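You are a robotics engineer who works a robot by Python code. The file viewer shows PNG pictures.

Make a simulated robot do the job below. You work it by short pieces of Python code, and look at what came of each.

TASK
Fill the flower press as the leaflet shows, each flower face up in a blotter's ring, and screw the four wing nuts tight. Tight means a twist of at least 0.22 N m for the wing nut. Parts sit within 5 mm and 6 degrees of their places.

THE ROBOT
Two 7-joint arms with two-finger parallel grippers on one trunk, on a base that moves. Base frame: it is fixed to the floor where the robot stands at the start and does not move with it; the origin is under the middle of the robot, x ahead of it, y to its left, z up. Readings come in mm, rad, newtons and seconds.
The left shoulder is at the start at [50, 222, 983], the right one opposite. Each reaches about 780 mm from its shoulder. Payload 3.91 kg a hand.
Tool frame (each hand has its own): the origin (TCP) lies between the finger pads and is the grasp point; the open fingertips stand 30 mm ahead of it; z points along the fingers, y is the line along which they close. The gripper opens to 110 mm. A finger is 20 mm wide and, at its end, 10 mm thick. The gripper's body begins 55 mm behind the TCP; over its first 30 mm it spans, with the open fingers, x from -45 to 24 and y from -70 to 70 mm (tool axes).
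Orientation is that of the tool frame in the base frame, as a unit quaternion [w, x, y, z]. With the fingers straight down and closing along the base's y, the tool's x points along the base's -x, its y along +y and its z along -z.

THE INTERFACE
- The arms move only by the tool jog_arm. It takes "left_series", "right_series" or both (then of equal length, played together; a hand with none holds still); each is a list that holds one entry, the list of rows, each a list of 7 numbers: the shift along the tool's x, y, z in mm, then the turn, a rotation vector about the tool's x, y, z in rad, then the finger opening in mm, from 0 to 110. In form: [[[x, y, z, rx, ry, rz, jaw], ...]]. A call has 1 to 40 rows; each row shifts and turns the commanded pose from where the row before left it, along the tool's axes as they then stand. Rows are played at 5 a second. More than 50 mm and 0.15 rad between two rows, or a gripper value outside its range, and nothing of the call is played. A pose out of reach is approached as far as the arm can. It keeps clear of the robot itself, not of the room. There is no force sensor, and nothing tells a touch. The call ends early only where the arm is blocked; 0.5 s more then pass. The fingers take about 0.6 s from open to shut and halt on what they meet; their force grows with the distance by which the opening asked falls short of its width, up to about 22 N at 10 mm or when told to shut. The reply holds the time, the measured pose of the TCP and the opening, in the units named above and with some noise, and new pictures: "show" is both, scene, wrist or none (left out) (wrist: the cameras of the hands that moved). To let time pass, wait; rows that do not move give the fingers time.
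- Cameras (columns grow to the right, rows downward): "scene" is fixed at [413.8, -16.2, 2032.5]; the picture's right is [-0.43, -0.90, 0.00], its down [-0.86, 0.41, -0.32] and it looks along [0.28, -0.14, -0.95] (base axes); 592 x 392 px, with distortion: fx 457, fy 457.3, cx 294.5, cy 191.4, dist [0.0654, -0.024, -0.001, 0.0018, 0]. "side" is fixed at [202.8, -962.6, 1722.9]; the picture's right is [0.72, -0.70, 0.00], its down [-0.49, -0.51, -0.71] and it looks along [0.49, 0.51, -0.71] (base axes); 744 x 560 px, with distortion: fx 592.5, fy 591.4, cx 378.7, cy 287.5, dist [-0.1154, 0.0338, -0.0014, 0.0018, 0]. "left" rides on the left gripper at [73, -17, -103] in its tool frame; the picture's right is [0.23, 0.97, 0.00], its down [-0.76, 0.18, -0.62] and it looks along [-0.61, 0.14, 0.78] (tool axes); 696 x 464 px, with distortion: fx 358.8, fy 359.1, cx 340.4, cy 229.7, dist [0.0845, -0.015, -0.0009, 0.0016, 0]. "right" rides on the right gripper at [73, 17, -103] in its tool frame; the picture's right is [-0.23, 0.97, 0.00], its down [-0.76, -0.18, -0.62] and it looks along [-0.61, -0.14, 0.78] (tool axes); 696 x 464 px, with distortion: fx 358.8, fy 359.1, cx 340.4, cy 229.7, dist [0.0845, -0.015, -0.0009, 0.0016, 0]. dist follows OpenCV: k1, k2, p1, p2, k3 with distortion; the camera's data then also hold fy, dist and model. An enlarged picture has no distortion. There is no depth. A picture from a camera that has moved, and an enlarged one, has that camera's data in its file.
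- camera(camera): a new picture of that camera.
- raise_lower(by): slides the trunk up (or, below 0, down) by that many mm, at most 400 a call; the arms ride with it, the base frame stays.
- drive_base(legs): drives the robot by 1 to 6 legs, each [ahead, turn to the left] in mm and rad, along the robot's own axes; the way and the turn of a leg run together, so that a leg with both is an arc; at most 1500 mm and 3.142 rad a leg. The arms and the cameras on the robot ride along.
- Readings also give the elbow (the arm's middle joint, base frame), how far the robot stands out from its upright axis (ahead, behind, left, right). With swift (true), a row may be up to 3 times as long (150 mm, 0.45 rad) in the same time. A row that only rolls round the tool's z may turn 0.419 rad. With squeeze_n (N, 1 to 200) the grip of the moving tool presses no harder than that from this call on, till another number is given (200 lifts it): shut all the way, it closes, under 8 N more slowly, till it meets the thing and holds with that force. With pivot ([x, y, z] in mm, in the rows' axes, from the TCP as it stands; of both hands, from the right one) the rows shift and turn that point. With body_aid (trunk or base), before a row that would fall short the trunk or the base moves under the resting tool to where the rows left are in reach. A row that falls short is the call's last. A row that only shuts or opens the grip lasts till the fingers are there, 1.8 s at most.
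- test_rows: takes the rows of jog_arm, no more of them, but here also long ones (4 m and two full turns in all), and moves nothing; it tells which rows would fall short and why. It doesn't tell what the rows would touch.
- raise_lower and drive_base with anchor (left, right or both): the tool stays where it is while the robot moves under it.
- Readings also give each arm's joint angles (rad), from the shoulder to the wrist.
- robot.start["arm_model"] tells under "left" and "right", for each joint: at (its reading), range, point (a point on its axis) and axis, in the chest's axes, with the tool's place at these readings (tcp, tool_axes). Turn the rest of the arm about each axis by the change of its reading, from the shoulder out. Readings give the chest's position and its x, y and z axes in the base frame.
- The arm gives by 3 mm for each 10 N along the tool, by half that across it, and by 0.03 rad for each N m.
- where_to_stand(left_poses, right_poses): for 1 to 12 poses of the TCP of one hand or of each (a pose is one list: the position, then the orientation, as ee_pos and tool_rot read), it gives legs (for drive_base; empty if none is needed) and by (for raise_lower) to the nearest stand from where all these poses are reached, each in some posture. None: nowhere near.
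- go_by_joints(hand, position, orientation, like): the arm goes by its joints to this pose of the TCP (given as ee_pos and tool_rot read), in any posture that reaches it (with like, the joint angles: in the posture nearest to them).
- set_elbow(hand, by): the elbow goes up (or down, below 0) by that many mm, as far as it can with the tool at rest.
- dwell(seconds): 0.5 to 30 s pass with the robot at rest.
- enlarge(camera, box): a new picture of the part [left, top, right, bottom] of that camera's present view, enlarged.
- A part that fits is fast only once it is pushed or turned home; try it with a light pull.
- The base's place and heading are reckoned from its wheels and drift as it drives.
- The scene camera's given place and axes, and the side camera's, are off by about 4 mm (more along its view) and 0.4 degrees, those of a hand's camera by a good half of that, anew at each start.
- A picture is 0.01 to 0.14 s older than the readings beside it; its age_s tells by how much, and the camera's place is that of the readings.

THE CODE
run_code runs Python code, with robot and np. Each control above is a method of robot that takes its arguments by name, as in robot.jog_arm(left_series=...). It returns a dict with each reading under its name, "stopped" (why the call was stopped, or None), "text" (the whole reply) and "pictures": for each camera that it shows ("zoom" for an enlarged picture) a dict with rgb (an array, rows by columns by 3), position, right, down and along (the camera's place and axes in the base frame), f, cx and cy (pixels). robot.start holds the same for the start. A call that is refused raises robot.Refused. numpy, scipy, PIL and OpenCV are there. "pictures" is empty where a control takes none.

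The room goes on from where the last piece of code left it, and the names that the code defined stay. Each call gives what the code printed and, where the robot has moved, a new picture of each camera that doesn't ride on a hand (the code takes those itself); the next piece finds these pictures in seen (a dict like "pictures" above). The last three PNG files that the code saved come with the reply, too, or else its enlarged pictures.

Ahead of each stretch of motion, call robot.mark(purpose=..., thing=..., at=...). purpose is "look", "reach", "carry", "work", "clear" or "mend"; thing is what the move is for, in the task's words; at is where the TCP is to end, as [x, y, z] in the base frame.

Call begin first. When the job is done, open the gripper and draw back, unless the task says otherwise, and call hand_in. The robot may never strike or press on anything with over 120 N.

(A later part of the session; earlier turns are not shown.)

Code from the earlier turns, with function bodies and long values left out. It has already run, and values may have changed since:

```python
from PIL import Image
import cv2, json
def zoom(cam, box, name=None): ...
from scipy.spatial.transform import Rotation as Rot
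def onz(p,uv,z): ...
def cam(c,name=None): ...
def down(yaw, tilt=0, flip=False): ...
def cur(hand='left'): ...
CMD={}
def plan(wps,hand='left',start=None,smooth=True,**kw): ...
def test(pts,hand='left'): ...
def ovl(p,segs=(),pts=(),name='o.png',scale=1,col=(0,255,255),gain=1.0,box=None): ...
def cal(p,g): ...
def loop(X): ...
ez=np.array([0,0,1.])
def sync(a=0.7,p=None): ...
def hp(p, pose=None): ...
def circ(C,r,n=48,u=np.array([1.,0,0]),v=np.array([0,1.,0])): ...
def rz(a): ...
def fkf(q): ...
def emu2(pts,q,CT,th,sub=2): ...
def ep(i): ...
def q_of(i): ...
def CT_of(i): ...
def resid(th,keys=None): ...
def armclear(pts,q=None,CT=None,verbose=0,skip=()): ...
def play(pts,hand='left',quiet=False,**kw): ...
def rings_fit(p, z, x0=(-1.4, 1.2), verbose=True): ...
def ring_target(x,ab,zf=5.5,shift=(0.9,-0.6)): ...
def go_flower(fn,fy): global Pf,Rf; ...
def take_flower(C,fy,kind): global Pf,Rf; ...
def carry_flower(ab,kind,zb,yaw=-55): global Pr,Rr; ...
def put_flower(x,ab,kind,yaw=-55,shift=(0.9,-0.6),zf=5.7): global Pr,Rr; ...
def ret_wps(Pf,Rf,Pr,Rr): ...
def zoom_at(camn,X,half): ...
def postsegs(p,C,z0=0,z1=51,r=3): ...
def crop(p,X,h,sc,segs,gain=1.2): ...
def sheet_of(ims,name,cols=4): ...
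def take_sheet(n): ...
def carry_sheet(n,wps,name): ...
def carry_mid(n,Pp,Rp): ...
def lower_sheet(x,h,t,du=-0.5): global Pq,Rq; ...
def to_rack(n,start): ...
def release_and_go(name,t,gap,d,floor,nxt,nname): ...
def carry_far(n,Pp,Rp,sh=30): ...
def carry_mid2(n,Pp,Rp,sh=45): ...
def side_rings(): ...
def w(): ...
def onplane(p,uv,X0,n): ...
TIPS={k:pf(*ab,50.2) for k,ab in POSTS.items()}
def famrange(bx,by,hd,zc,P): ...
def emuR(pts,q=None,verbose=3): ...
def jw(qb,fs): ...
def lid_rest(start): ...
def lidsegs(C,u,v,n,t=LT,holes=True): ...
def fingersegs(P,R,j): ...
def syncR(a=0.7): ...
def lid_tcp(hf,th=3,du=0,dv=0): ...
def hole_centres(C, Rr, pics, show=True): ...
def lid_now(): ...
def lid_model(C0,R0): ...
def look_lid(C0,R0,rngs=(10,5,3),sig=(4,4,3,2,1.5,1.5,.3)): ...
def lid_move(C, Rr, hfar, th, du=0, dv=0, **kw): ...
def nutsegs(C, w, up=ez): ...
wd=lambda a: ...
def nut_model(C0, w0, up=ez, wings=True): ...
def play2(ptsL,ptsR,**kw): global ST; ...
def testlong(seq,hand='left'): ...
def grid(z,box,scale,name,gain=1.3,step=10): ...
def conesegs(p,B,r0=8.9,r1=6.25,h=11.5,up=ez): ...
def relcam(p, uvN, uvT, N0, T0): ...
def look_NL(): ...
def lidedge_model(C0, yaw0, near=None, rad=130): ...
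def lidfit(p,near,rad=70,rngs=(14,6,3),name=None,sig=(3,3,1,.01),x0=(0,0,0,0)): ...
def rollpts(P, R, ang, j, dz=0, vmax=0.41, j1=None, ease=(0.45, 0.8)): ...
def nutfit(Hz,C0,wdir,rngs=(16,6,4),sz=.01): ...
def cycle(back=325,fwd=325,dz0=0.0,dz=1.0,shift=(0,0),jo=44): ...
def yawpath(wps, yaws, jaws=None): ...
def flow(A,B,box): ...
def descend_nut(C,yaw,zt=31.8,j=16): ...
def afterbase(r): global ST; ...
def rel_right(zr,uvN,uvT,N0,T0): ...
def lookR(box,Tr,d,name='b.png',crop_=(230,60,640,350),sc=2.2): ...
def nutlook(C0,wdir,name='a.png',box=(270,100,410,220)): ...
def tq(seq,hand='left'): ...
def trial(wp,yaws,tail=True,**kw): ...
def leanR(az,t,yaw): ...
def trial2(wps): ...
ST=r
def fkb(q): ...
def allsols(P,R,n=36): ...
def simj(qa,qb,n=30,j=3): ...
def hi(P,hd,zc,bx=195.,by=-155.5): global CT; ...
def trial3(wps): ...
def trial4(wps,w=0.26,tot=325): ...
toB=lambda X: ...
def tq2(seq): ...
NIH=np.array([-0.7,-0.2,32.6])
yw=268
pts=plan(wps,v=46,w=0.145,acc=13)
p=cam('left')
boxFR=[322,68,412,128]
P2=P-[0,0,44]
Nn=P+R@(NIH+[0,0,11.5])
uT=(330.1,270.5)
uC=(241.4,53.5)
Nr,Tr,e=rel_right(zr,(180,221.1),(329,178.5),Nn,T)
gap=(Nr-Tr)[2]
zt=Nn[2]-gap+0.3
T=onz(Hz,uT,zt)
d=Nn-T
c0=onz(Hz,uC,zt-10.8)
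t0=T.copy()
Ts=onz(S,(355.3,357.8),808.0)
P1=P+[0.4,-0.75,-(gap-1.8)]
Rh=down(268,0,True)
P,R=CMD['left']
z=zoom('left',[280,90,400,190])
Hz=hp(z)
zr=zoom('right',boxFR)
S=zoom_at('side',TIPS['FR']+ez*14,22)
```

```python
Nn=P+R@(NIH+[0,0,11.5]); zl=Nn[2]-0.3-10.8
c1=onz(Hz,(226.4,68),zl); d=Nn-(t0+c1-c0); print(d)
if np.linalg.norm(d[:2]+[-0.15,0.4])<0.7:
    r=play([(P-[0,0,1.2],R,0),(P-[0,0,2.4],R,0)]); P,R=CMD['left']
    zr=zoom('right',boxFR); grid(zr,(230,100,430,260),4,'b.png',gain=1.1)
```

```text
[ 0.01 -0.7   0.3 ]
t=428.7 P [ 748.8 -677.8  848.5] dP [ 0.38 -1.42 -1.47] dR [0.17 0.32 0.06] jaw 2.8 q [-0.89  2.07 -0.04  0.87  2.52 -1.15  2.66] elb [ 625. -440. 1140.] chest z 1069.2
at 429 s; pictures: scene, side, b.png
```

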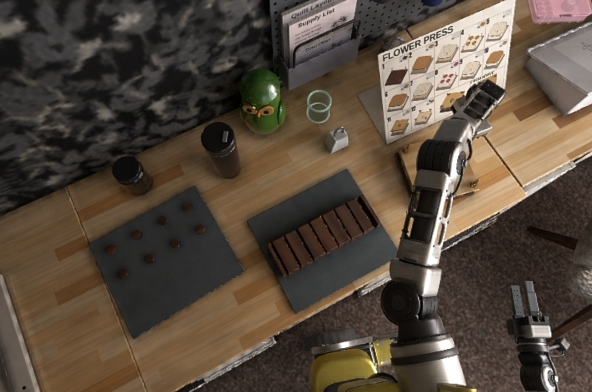

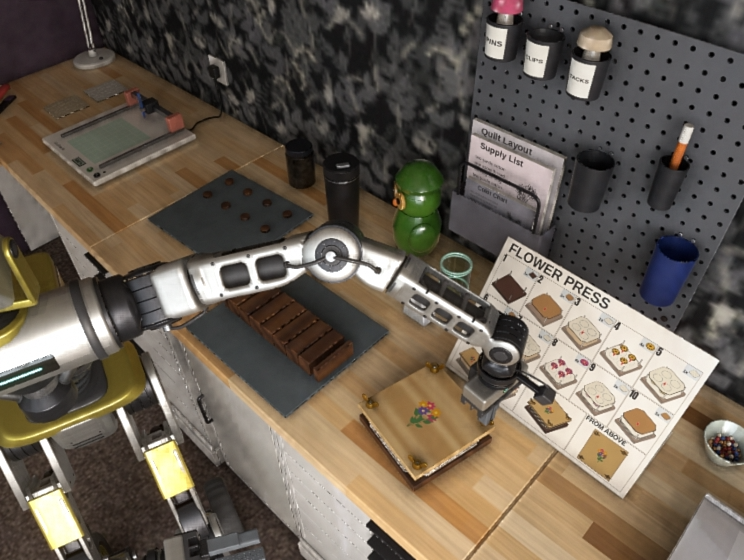

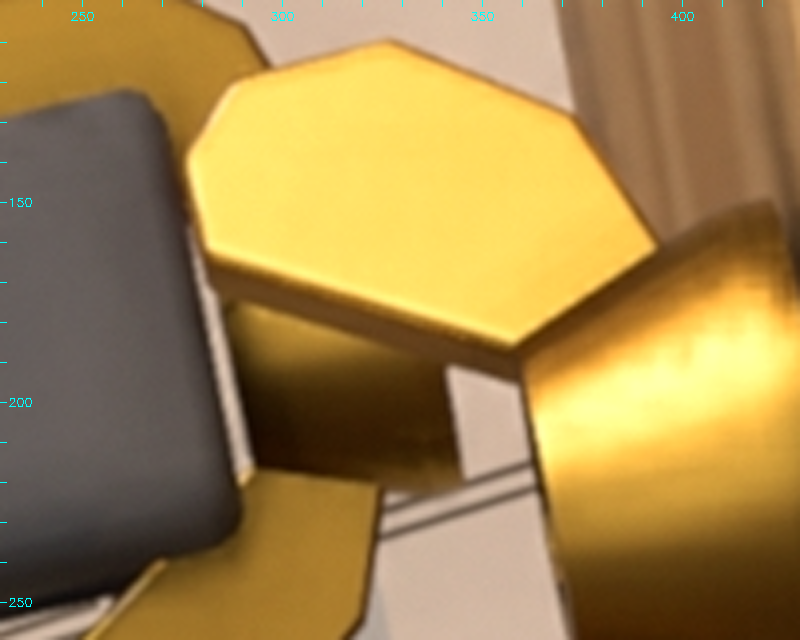

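```python
P,R=CMD['left']; off=np.array([-0.9,0,0]); P1=P+[0,0.4,-1.6]; A=P1+R@off
robot.mark(purpose='work',thing='wing nut',at=[float(v) for v in P1-[0,0,8]])
P2=P1-[0,0,1.6]; A=P2+R@off
pts=[(P1,R,0),(P2,R,0)]+[(p-r@off,r,j) for p,r,j in rollpts(A,R,np.radians(316),0,dz=2.2,vmax=0.38)]
test(pts); r=play(pts)
zr=zoom('right',boxFR); grid(zr,(230,70,470,290),3.4,'b.png',gain=1.1)
S=zoom_at('side',TIPS['FR']+ez*14,22); grid(S,(200,200,560,500),2,'c.png',gain=1.1)
```

```text
19 rows: every row is in reach
t=432.8 P [ 749.7 -675.6  843.6] dP [ 0.65  0.15 -0.97] dR [0.26 0.01 0.1 ] jaw 2.8 q [-1.01  1.88  0.49  0.87  2.06 -1.28 -2.71] elb [ 645. -420. 1106.] chest z 1067.5
at 433 s; pictures: scene, side, b.png, c.png
```

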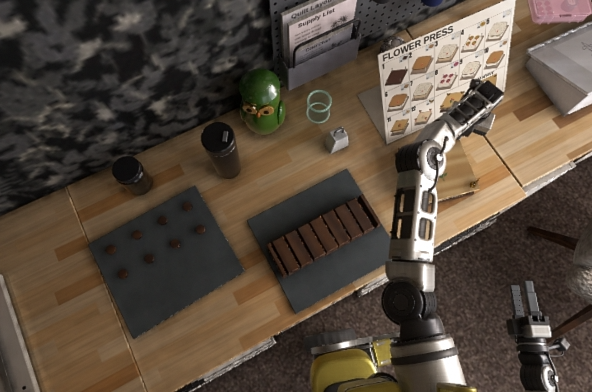

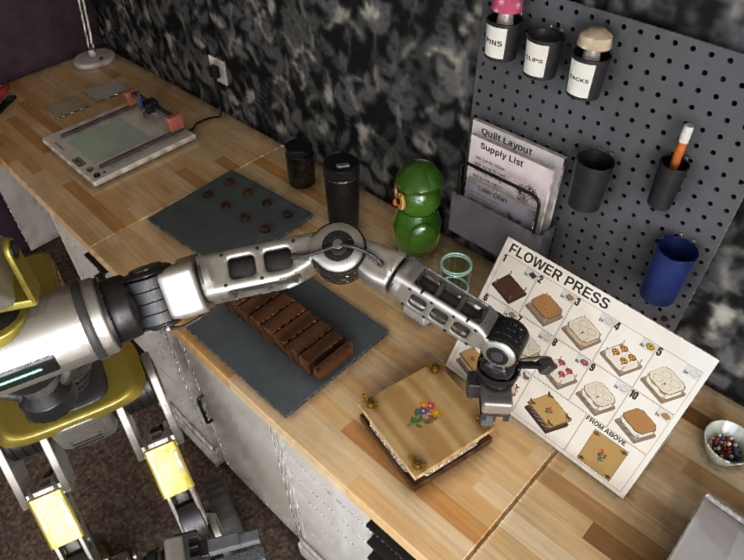

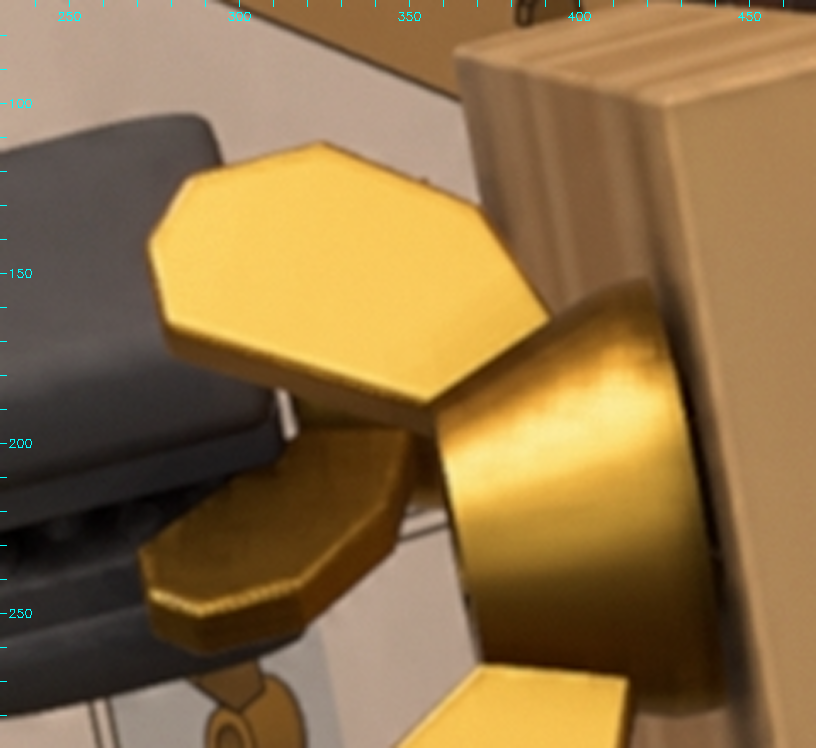

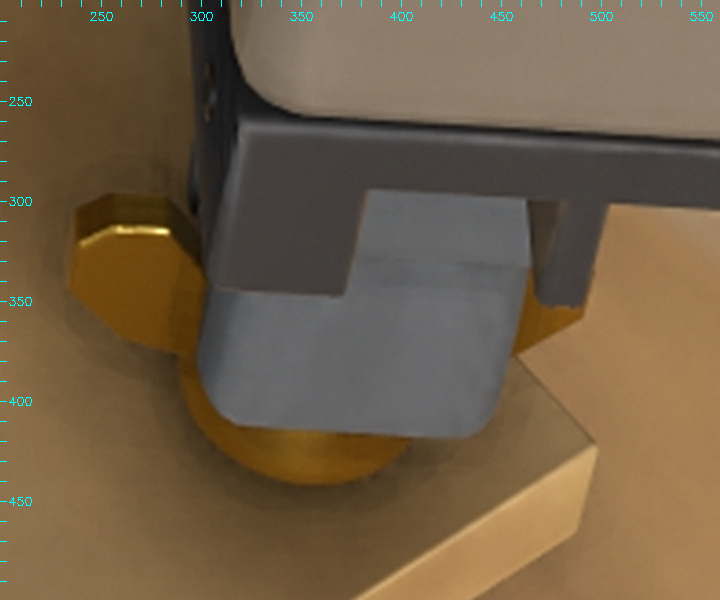

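```python
P,R=CMD['left']; sh=R@off
pts=cycle(back=325,fwd=0,dz0=0.6,shift=sh[:2])[:-1]
test(pts); r=play(pts); P,R=CMD['left']
zr=zoom('right',boxFR); grid(zr,(230,70,470,290),3.4,'b.png',gain=1.1)
C,Ct,Hz=nutlook(P+R@[0,0,33],312)
S=zoom_at('side',TIPS['FR']+ez*14,22); grid(S,(200,200,560,500),2,'c.png',gain=1.1)
```

```text
17 rows: every row is in reach
t=436.8 P [ 747.9 -674.9  843.9] dP [-0.55  0.18 -0.07] dR [ 0.07  0.25 -0.03] jaw 44.4 q [-0.89  2.04  0.    0.88  2.48 -1.15  2.83] elb [ 628. -438. 1140.] chest z 1069.7
fit [-0.2  -0.38 -0.49 -0.  ] n [48] med 0.53
nut [ 748.25 -675.46  810.48] in tool [ 0.35  0.24 33.49]
at 437 s; pictures: scene, side, b.png, a.png, c.png
```

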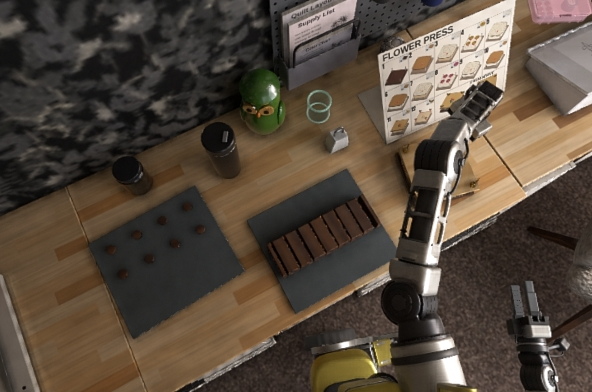

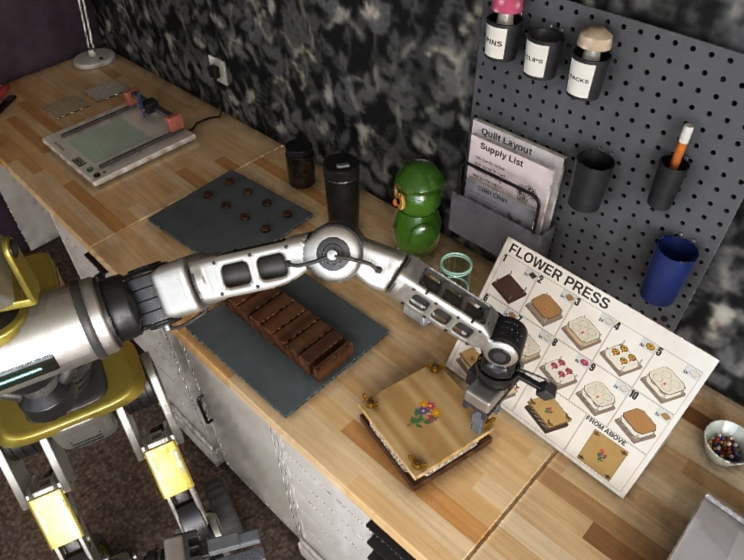

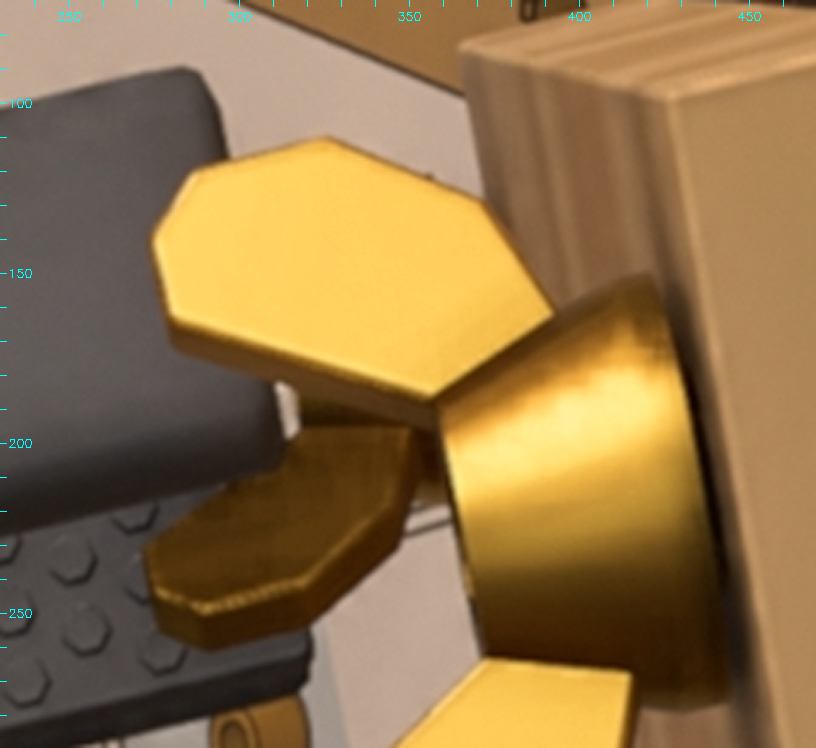

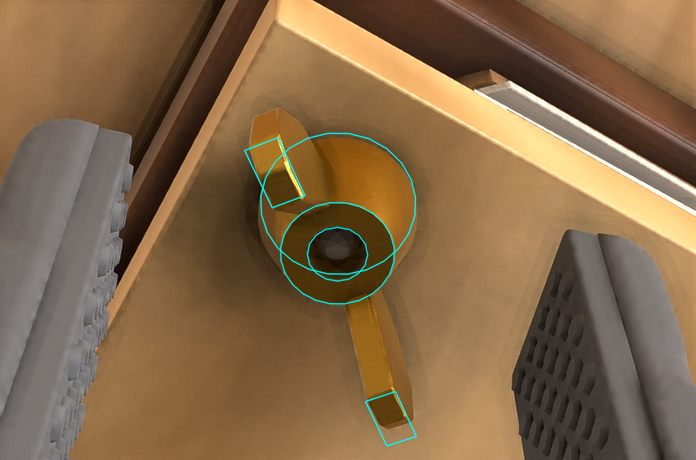

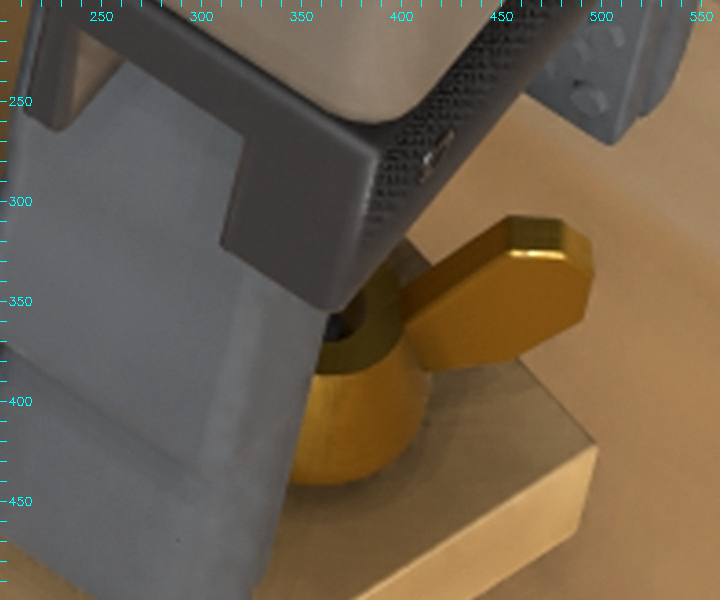

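```python
P,R=CMD['left']; P1=P+R@[Ct[0]+0.1,Ct[1]+0.1,1.5]
pts=[(P1,R,36),(P1,R,0)]+rollpts(P1,R,np.radians(325),0,dz=1.0)
r=play(pts)
zr=zoom('right',boxFR); grid(zr,(230,70,470,290),3.4,'a.png',gain=1.1)
pts=cycle(dz0=-0.2,dz=1.1); r=play(pts)
zr=zoom('right',boxFR); grid(zr,(230,70,470,290),3.4,'b.png',gain=1.1)
S=zoom_at('side',TIPS['FR']+ez*14,22); grid(S,(200,200,560,500),2,'c.png',gain=1.1)
```

```text
t=441.1 P [ 748.3 -676.6  842.3] dP [ 0.13 -1.03  0.83] dR [ 0.    0.   -0.41] jaw 2.6 q [-0.98  1.89  0.44  0.88  2.08 -1.27 -2.72] elb [ 645. -420. 1111.] chest z 1068.0
t=449.3 P [ 748.9 -677.4  840.5] dP [ 0.73 -1.83 -0.07] dR [ 0.15  0.06 -0.26] jaw 2.6 q [-1.01  1.89  0.47  0.87  2.08 -1.27 -2.73] elb [ 649. -420. 1108.] chest z 1070.3
at 449 s; pictures: scene, side, a.png, b.png, c.png
```

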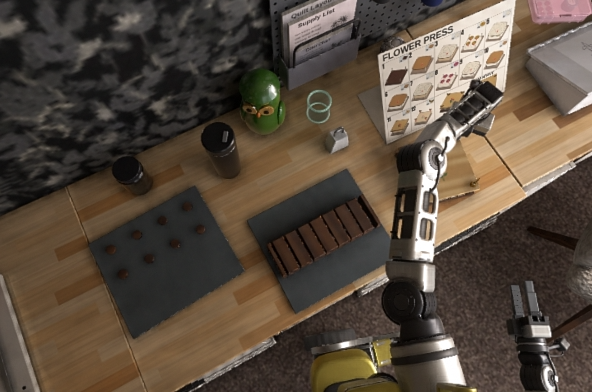

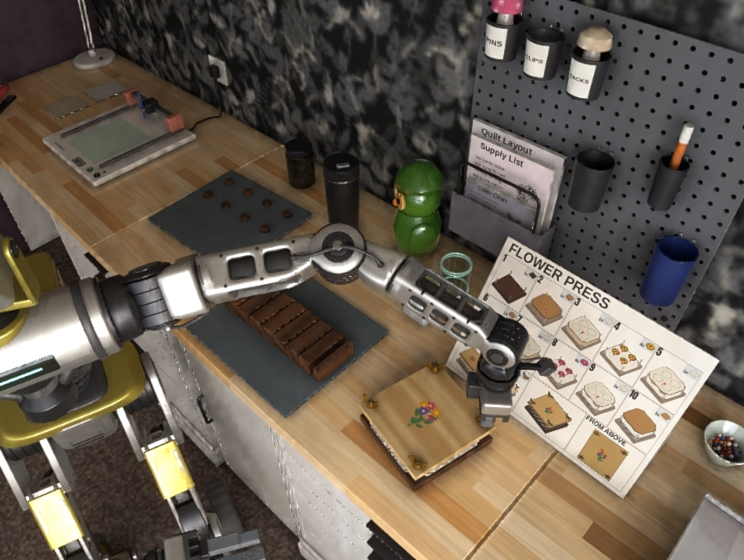

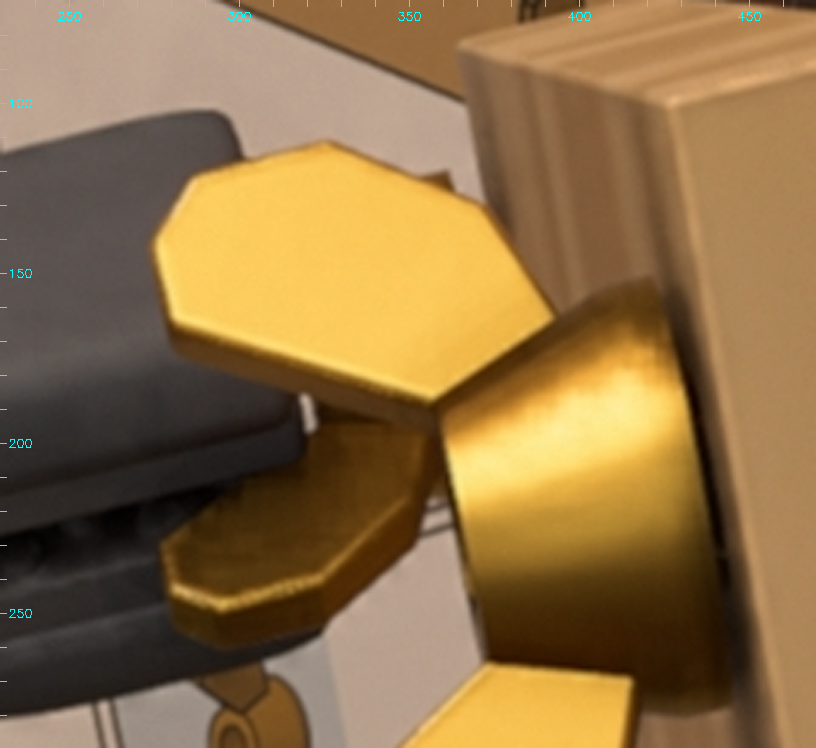

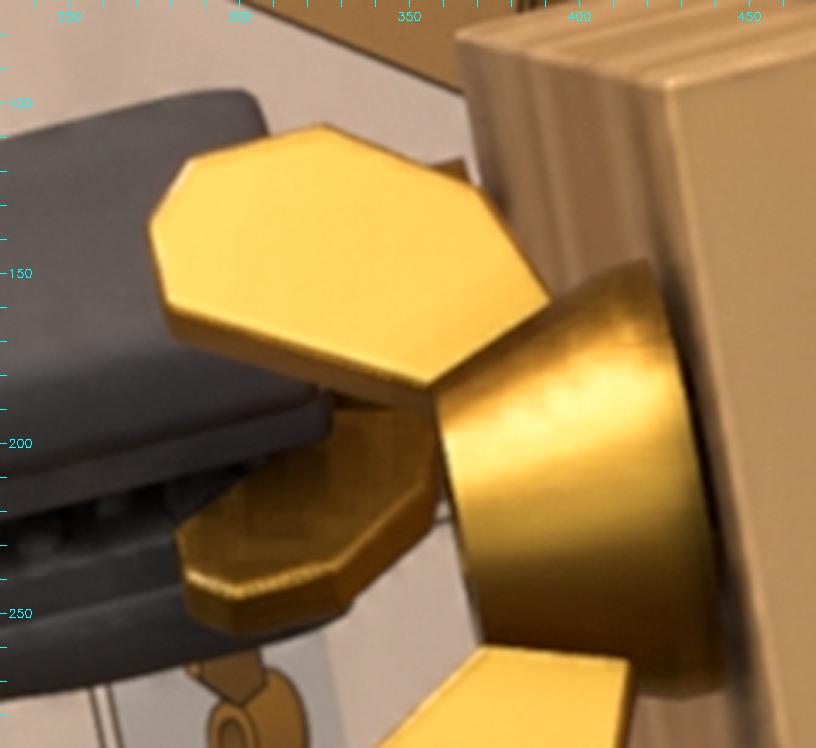

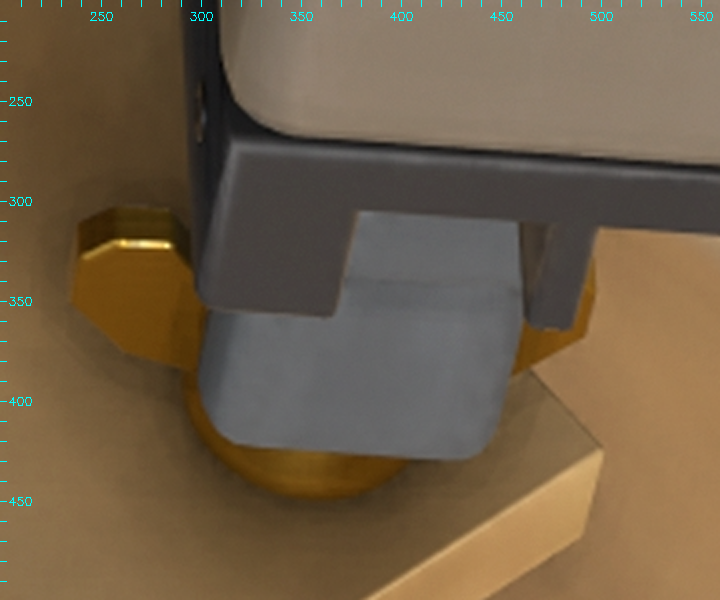

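```python
pts=cycle(dz0=-0.8,dz=1.0); r=play(pts)
zr=zoom('right',boxFR); grid(zr,(230,70,470,290),3.4,'b.png',gain=1.1)
P,R=CMD['left']
pts=cycle(fwd=0,dz0=-0.2)[:-1]; r=play(pts); P,R=CMD['left']
C,Ct,Hz=nutlook(P+R@[0,0,32.3],312)
zr=zoom('right',[330,60,470,250]); Image.fromarray(zr['rgb']).save('c.png'); ZR0=zr
```

```text
t=457.5 P [ 748.1 -675.8  840.5] dP [-0.07 -0.23  0.13] dR [ 0.06 -0.15 -0.16] jaw 2.6 q [-1.02  1.88  0.49  0.88  2.06 -1.27 -2.72] elb [ 649. -420. 1108.] chest z 1070.5
t=461.7 P [ 747.8 -675.4  840.1] dP [-0.37  0.17 -0.47] dR [ 0.23  0.26 -0.11] jaw 44.1 q [-0.92  2.07 -0.04  0.87  2.55 -1.13  2.81] elb [ 621. -445. 1140.] chest z 1070.3
fit [ 0.33 -0.27  0.23 -0.  ] n [54] med 0.52
nut [ 748.5  -675.84  808.5 ] in tool [ 0.3  -0.29 32.07]
at 462 s; pictures: scene, side, b.png, a.png, c.png
```

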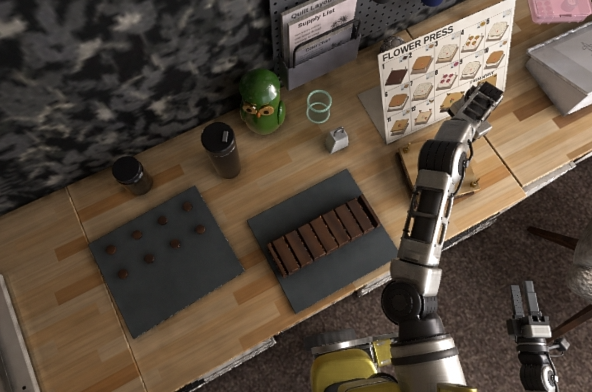

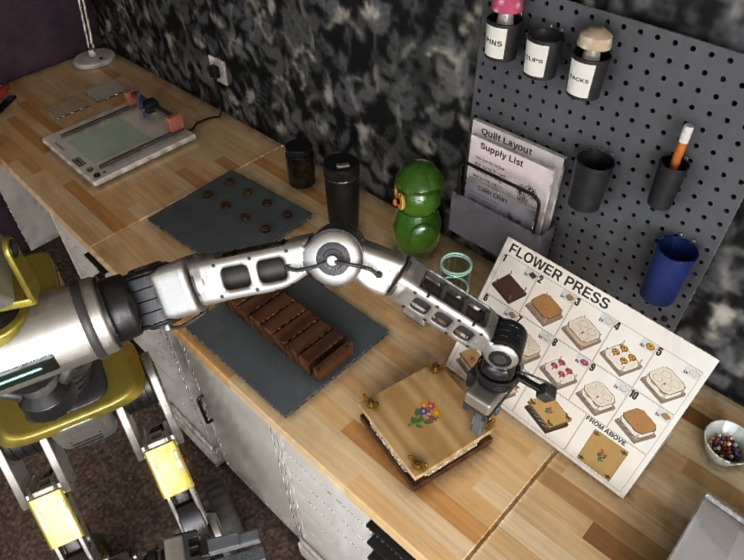

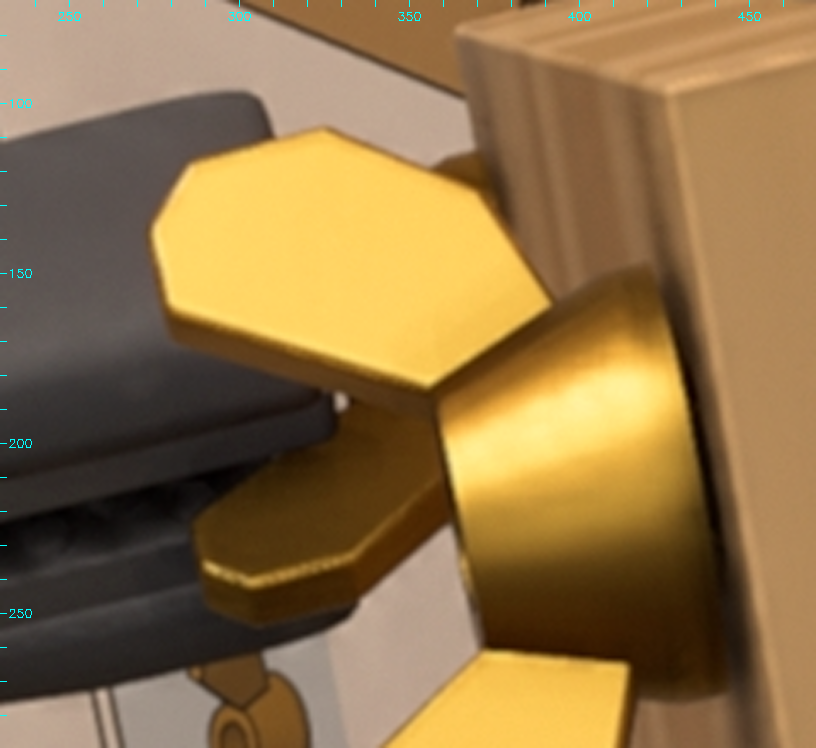

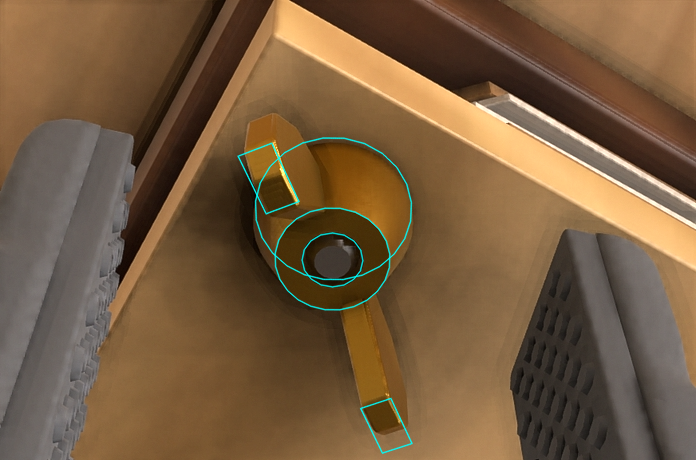

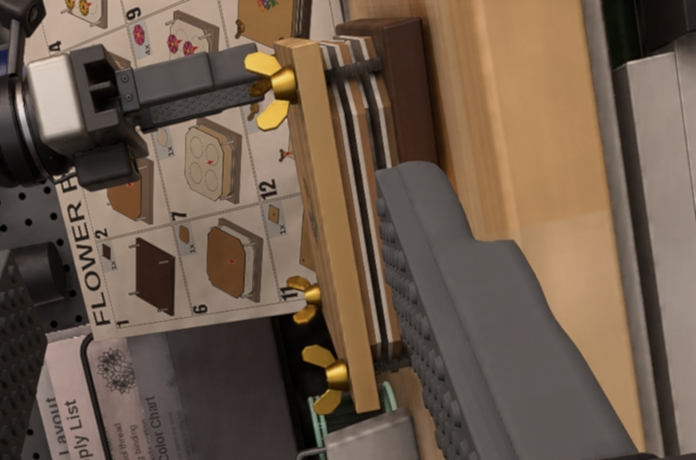

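```python
def shiftof(A,B,box):
    a=cv2.cvtColor(A,cv2.COLOR_RGB2GRAY).astype(np.float32); b=cv2.cvtColor(B,cv2.COLOR_RGB2GRAY).astype(np.float32)
    t=a[box[1]:box[3],box[0]:box[2]]; m=cv2.matchTemplate(b,t,cv2.TM_CCOEFF_NORMED); y,x=np.unravel_index(m.argmax(),m.shape)
    f=lambda v:0.5*(v[0]-v[2])/(v[0]-2*v[1]+v[2]) if len(v)==3 else 0
    return np.array([x+f(m[y,x-1:x+2])-box[0],y+f(m[y-1:y+2,x])-box[1]]),round(float(m.max()),2)
SB=[350,350,510,495]
def sidepic(): return zoom('side',SB)['rgb']
SP0=sidepic(); Image.fromarray(SP0).save('a.png')
TURN={'FR':0,'NL':0,'NR':0,'FL':0}
def step(k,deg,j=3,dz=None,n=None):
    P,R=CMD['left']; dz=deg/360 if dz is None else dz
    r=play(rollpts(P,R,np.radians(deg),j,dz=dz,vmax=0.36 if deg>50 else 0.2,ease=(0.5,0.85) if deg>50 else (0.8,)),quiet=True); TURN[k]+=deg
    Pm,Rm=cur(); lag=np.degrees(Rot.from_matrix(Rm@CMD['left'][1].T).as_rotvec())[2]
    print(k,'turned',TURN[k],'opening',r['left_opening'],'lag',round(lag,2),'dP',Pm-CMD['left'][0],'q7',r['left_joint angles'][6]); return r['left_opening']
P,R=CMD['left']; P1=P+R@[Ct[0]+0.1,Ct[1]+0.1,0]
r=play([(P1,R,3)]+rollpts(P1,R,np.radians(100),3,dz=0.3)); TURN['FR']=135; w=r['left_opening']
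while w<4.6 and TURN['FR']<340:
    w=step('FR',35)
SP=sidepic(); Image.fromarray(SP).save('b.png')
zr=zoom('right',[330,60,470,250]); Image.fromarray(zr['rgb']).save('c.png')
```

```text
t=463.7 P [ 747.6 -675.6  840. ] dP [-0.81  0.35 -0.27] dR [ 0.47  0.33 -0.21] jaw 3.4 q [-0.95  1.97  0.21  0.86  2.3  -1.2   1.14] elb [ 636. -431. 1125.] chest z 1070.8
FR turned 170 opening 3.4 lag -0.17 dP [-0.51  0.35 -0.07] q7 0.564
FR turned 205 opening 3.4 lag -0.17 dP [-0.41  0.35 -0.08] q7 -0.04
FR turned 240 opening 3.4 lag -0.23 dP [-0.61  0.15  0.02] q7 -0.644
FR turned 275 opening 3.4 lag -0.38 dP [-0.61  0.25  0.12] q7 -1.251
FR turned 310 opening 3.4 lag -0.51 dP [-0.71  0.55  0.22] q7 -1.857
FR turned 345 opening 3.4 lag -0.1 dP [-0.61  0.45  0.31] q7 -2.456
at 471 s; pictures: scene, side, a.png, b.png, c.png
```

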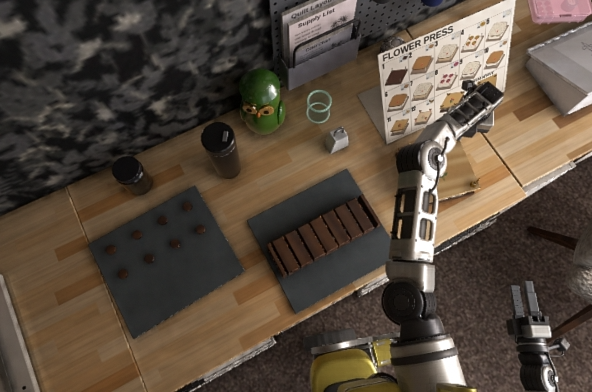

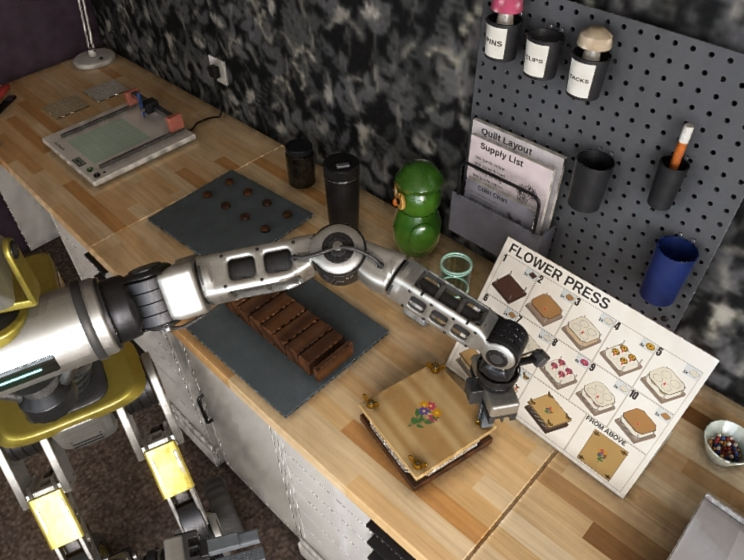

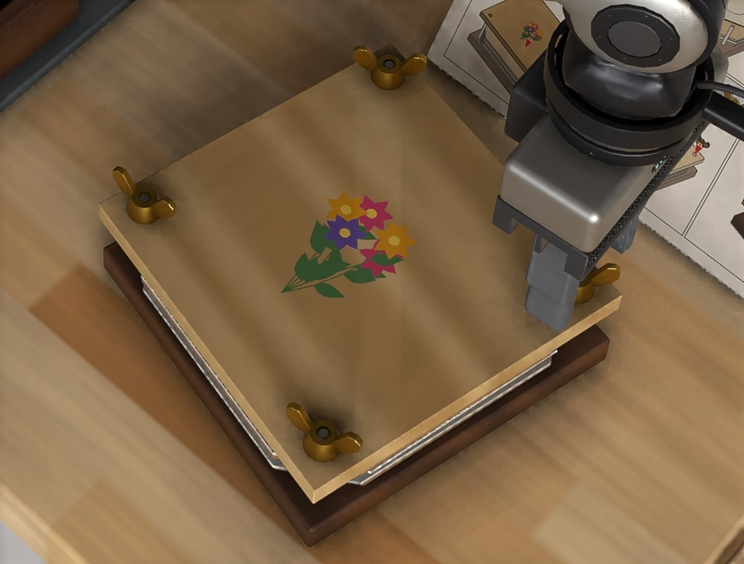

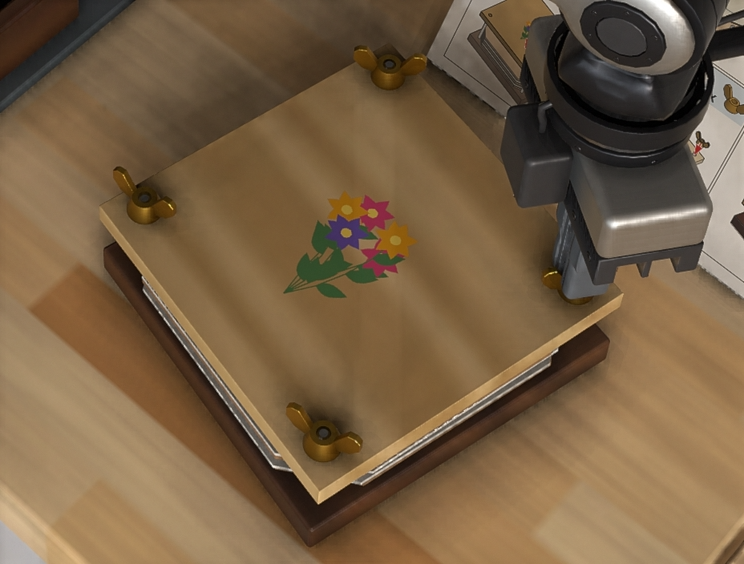

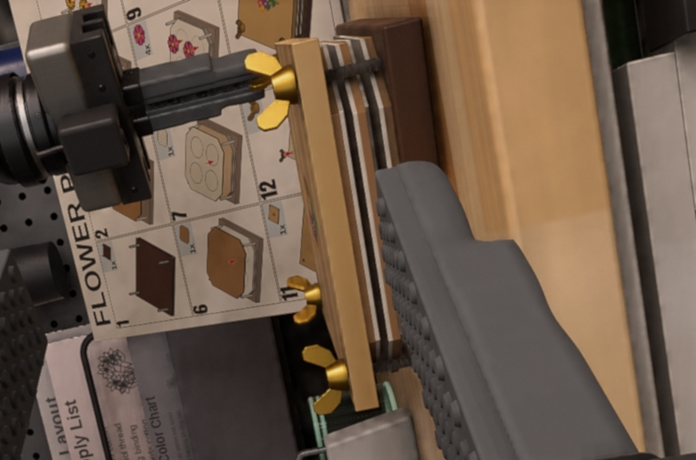

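```python
def stacklook():
    a=zoom('right',[352,66,432,120]); b=zoom('right',[368,178,448,232])
    Image.fromarray(np.clip(a['rgb']*1.4,0,255).astype(np.uint8)).save('a.png'); Image.fromarray(np.clip(b['rgb']*1.4,0,255).astype(np.uint8)).save('b.png'); return a,b
A0,B0=stacklook()
```

```text
at 471 s; pictures: a.png, b.png
```

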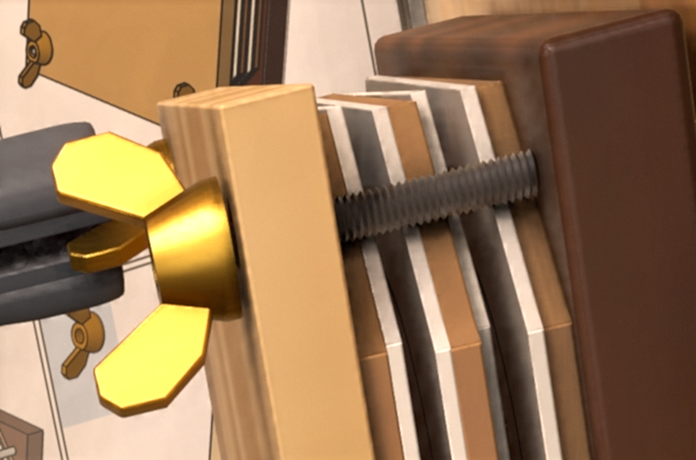

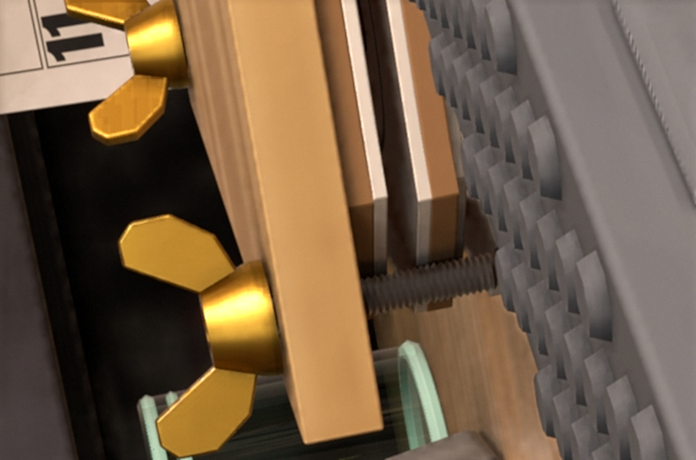

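```python
w=step('FR',20)
if w<4.6:
    pts=cycle(back=330,fwd=0,dz0=0)[:-1]; r=play(pts); P,R=CMD['left']
    C,Ct,Hz=nutlook(P+R@[0,0,32.3],307)
    P1=P+R@[Ct[0]+0.1,Ct[1]+0.1,0]
    r=play([(P1,R,3),(P1,R,3)]); TURN['FR']+=30; w=r['left_opening']
    while w<4.6 and ST['left_joint angles'][6]>-2.2:
        w=step('FR',35)
SP=sidepic(); Image.fromarray(SP).save('c.png'); A1,B1=stacklook()
```

```text
FR turned 365 opening 3.4 lag -0.39 dP [-0.61  0.35  0.37] q7 -2.81
t=476.0 P [ 748.4 -677.6  839.6] dP [-0.01 -1.65 -0.03] dR [0.07 0.25 0.29] jaw 43.7 q [-0.92  2.07 -0.03  0.87  2.55 -1.13  2.81] elb [ 620. -444. 1136.] chest z 1069.9
fit [-0.33  0.75 -1.24  0.  ] n [49] med 0.51
nut [ 748.08 -675.2   806.09] in tool [-0.79  0.24 33.54]
t=476.9 P [ 748.5 -677.2  840.1] dP [ 0.51 -1.89  0.47] dR [ 0.23  0.26 -0.19] jaw 3.7 q [-0.91  2.07 -0.03  0.87  2.54 -1.13  2.81] elb [ 622. -443. 1140.] chest z 1069.9
FR turned 430 opening 3.0 lag 0.01 dP [ 0.51 -1.29  1.87] q7 2.246
FR turned 465 opening 3.2 lag -0.18 dP [ 0.71 -1.29  1.96] q7 1.649
FR turned 500 opening 4.4 lag -0.02 dP [-0.99 -1.29  0.56] q7 1.073
FR turned 535 opening 5.2 lag -0.07 dP [-0.79 -1.09  0.56] q7 0.485
at 483 s; pictures: scene, side, c.png, a.png, b.png
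```

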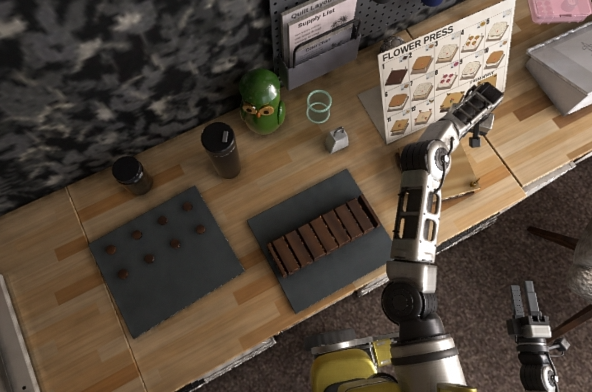

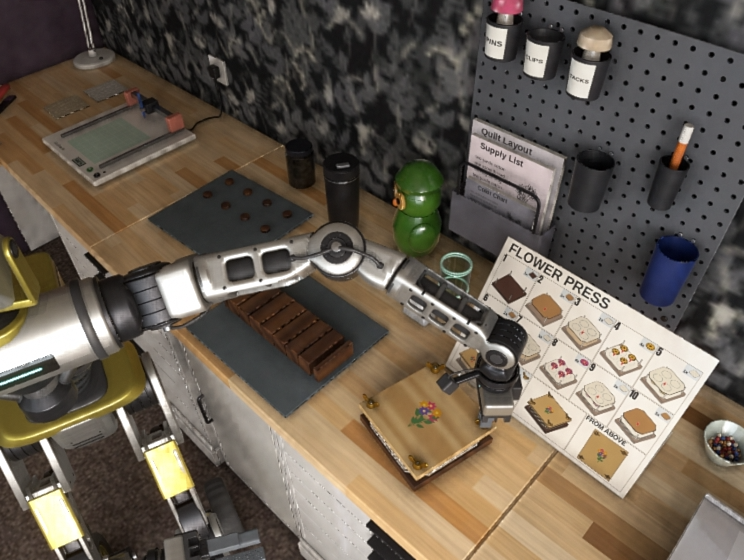

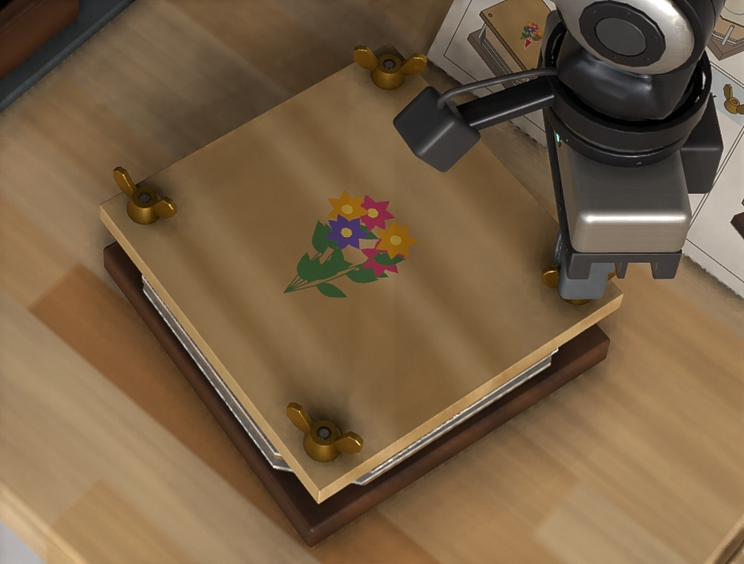

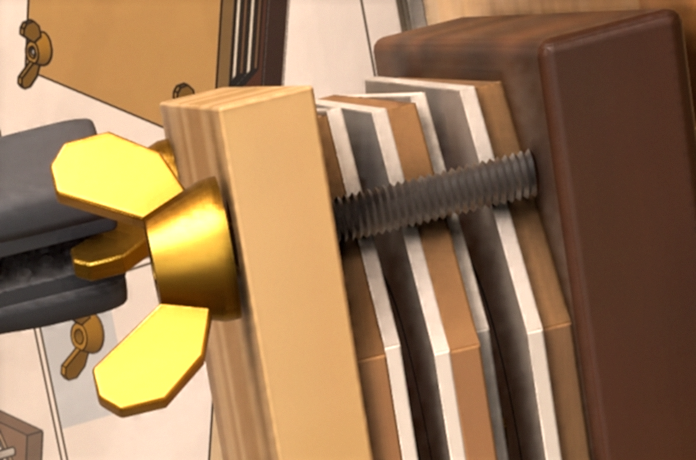

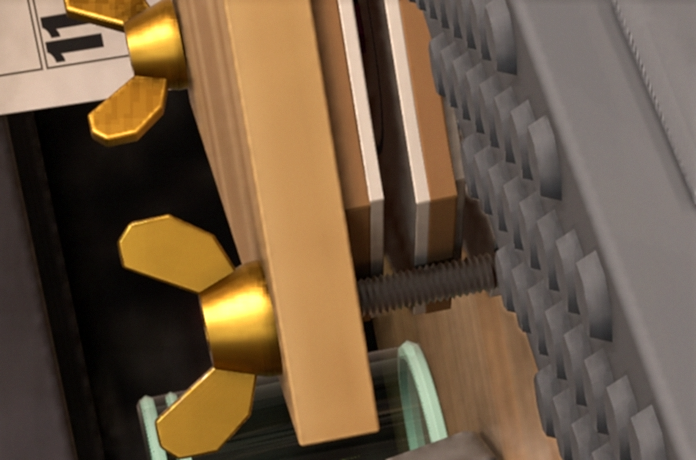

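```python
NB={'NL':(105,160,185,232),'NR':(280,395,368,468),'FL':(348,40,432,94),'base':(285,505,345,550)}
def pshift(SP=None):
    SP=sidepic() if SP is None else SP
    return {k:shiftof(SP0,SP,b) for k,b in NB.items()}
w=5.2
while w<9.0 and ST['left_joint angles'][6]>-2.25:
    w=step('FR',35); s=pshift(); print('   ',s['NL'],s['base'])
    if s['NL'][1]>.8 and np.linalg.norm(s['NL'][0])>6: break
SP=sidepic(); Image.fromarray(SP).save('c.png')
z=zoom('left',[270,100,410,220]); Image.fromarray(np.clip(z['rgb']*1.4,0,255).astype(np.uint8)).save('a.png')
```

```text
FR turned 570 opening 6.1 lag 0.02 dP [-0.59 -1.19  0.55] q7 -0.11
    (array([ 0.23, -0.07]), 0.97) (array([0.59, 0.04]), 0.99)
FR turned 605 opening 6.8 lag 0.16 dP [ 0.61 -0.39  1.05] q7 -0.716
    (array([ 0.23, -0.08]), 0.97) (array([0.58, 0.04]), 0.99)
FR turned 640 opening 8.4 lag 0.52 dP [ 0.41 -0.49  1.05] q7 -1.309
    (array([ 0.32, -0.18]), 0.96) (array([ 0.56, -0.03]), 0.99)
FR turned 675 opening 9.8 lag 0.36 dP [ 0.41 -0.49  1.05] q7 -1.93
    (array([ 0.78, -0.29]), 0.93) (array([0.49, 0.12]), 0.99)
at 490 s; pictures: scene, side, c.png, a.png
```

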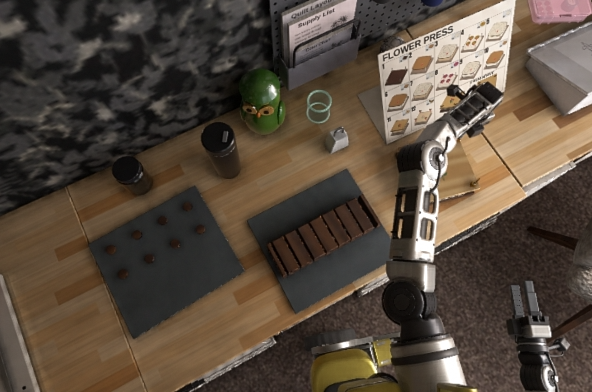

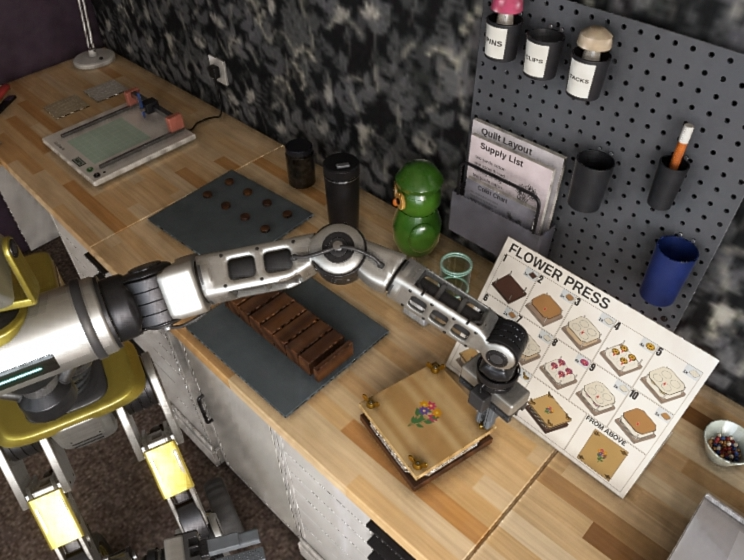

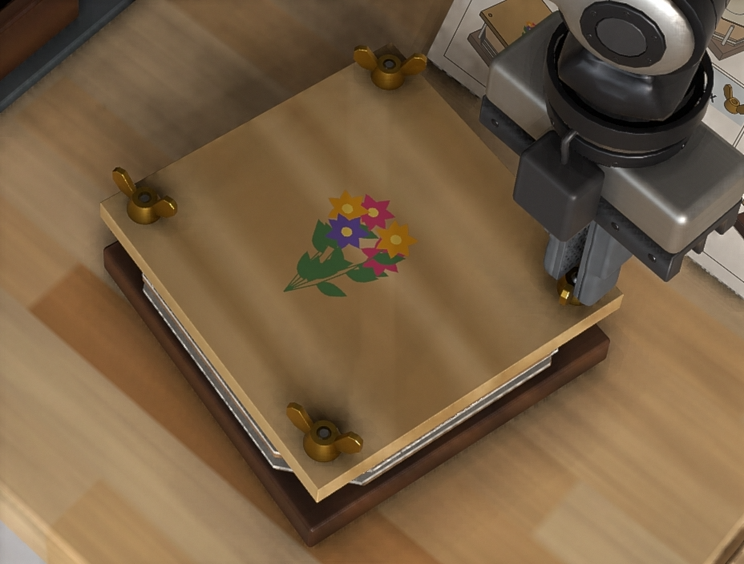

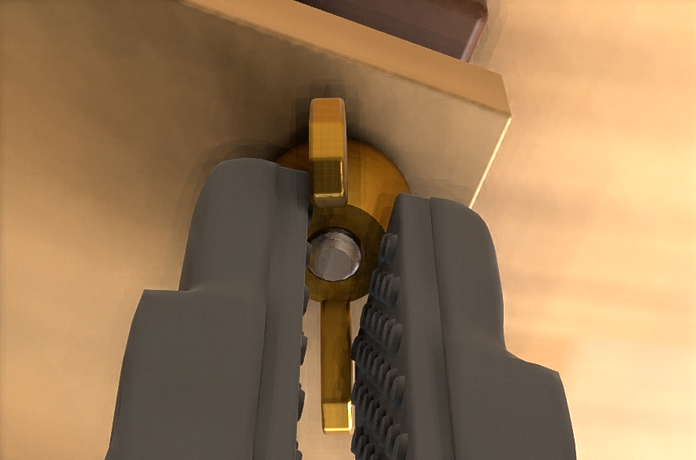

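```python
w=step('FR',25); s=pshift(); print(s)
A2,B2=stacklook()
# wing directions and places of the other nuts in the present reading frame
Sx=cal(zoom('side',SB),'side'); grid(Sx,(80,20,460,490),2,'c.png',gain=1.3)
```

```text
FR turned 700 opening 10.5 lag 0.59 dP [ 0.51 -0.49  1.22] q7 -2.354
{'NL': (array([ 0.35, -0.05]), 0.84), 'NR': (array([0.99, 0.17]), 0.94), 'FL': (array([ 0.09, -0.04]), 0.97), 'base': (array([ 0.51, -0.01]), 0.99)}
at 495 s; pictures: scene, side, a.png, b.png, c.png
```

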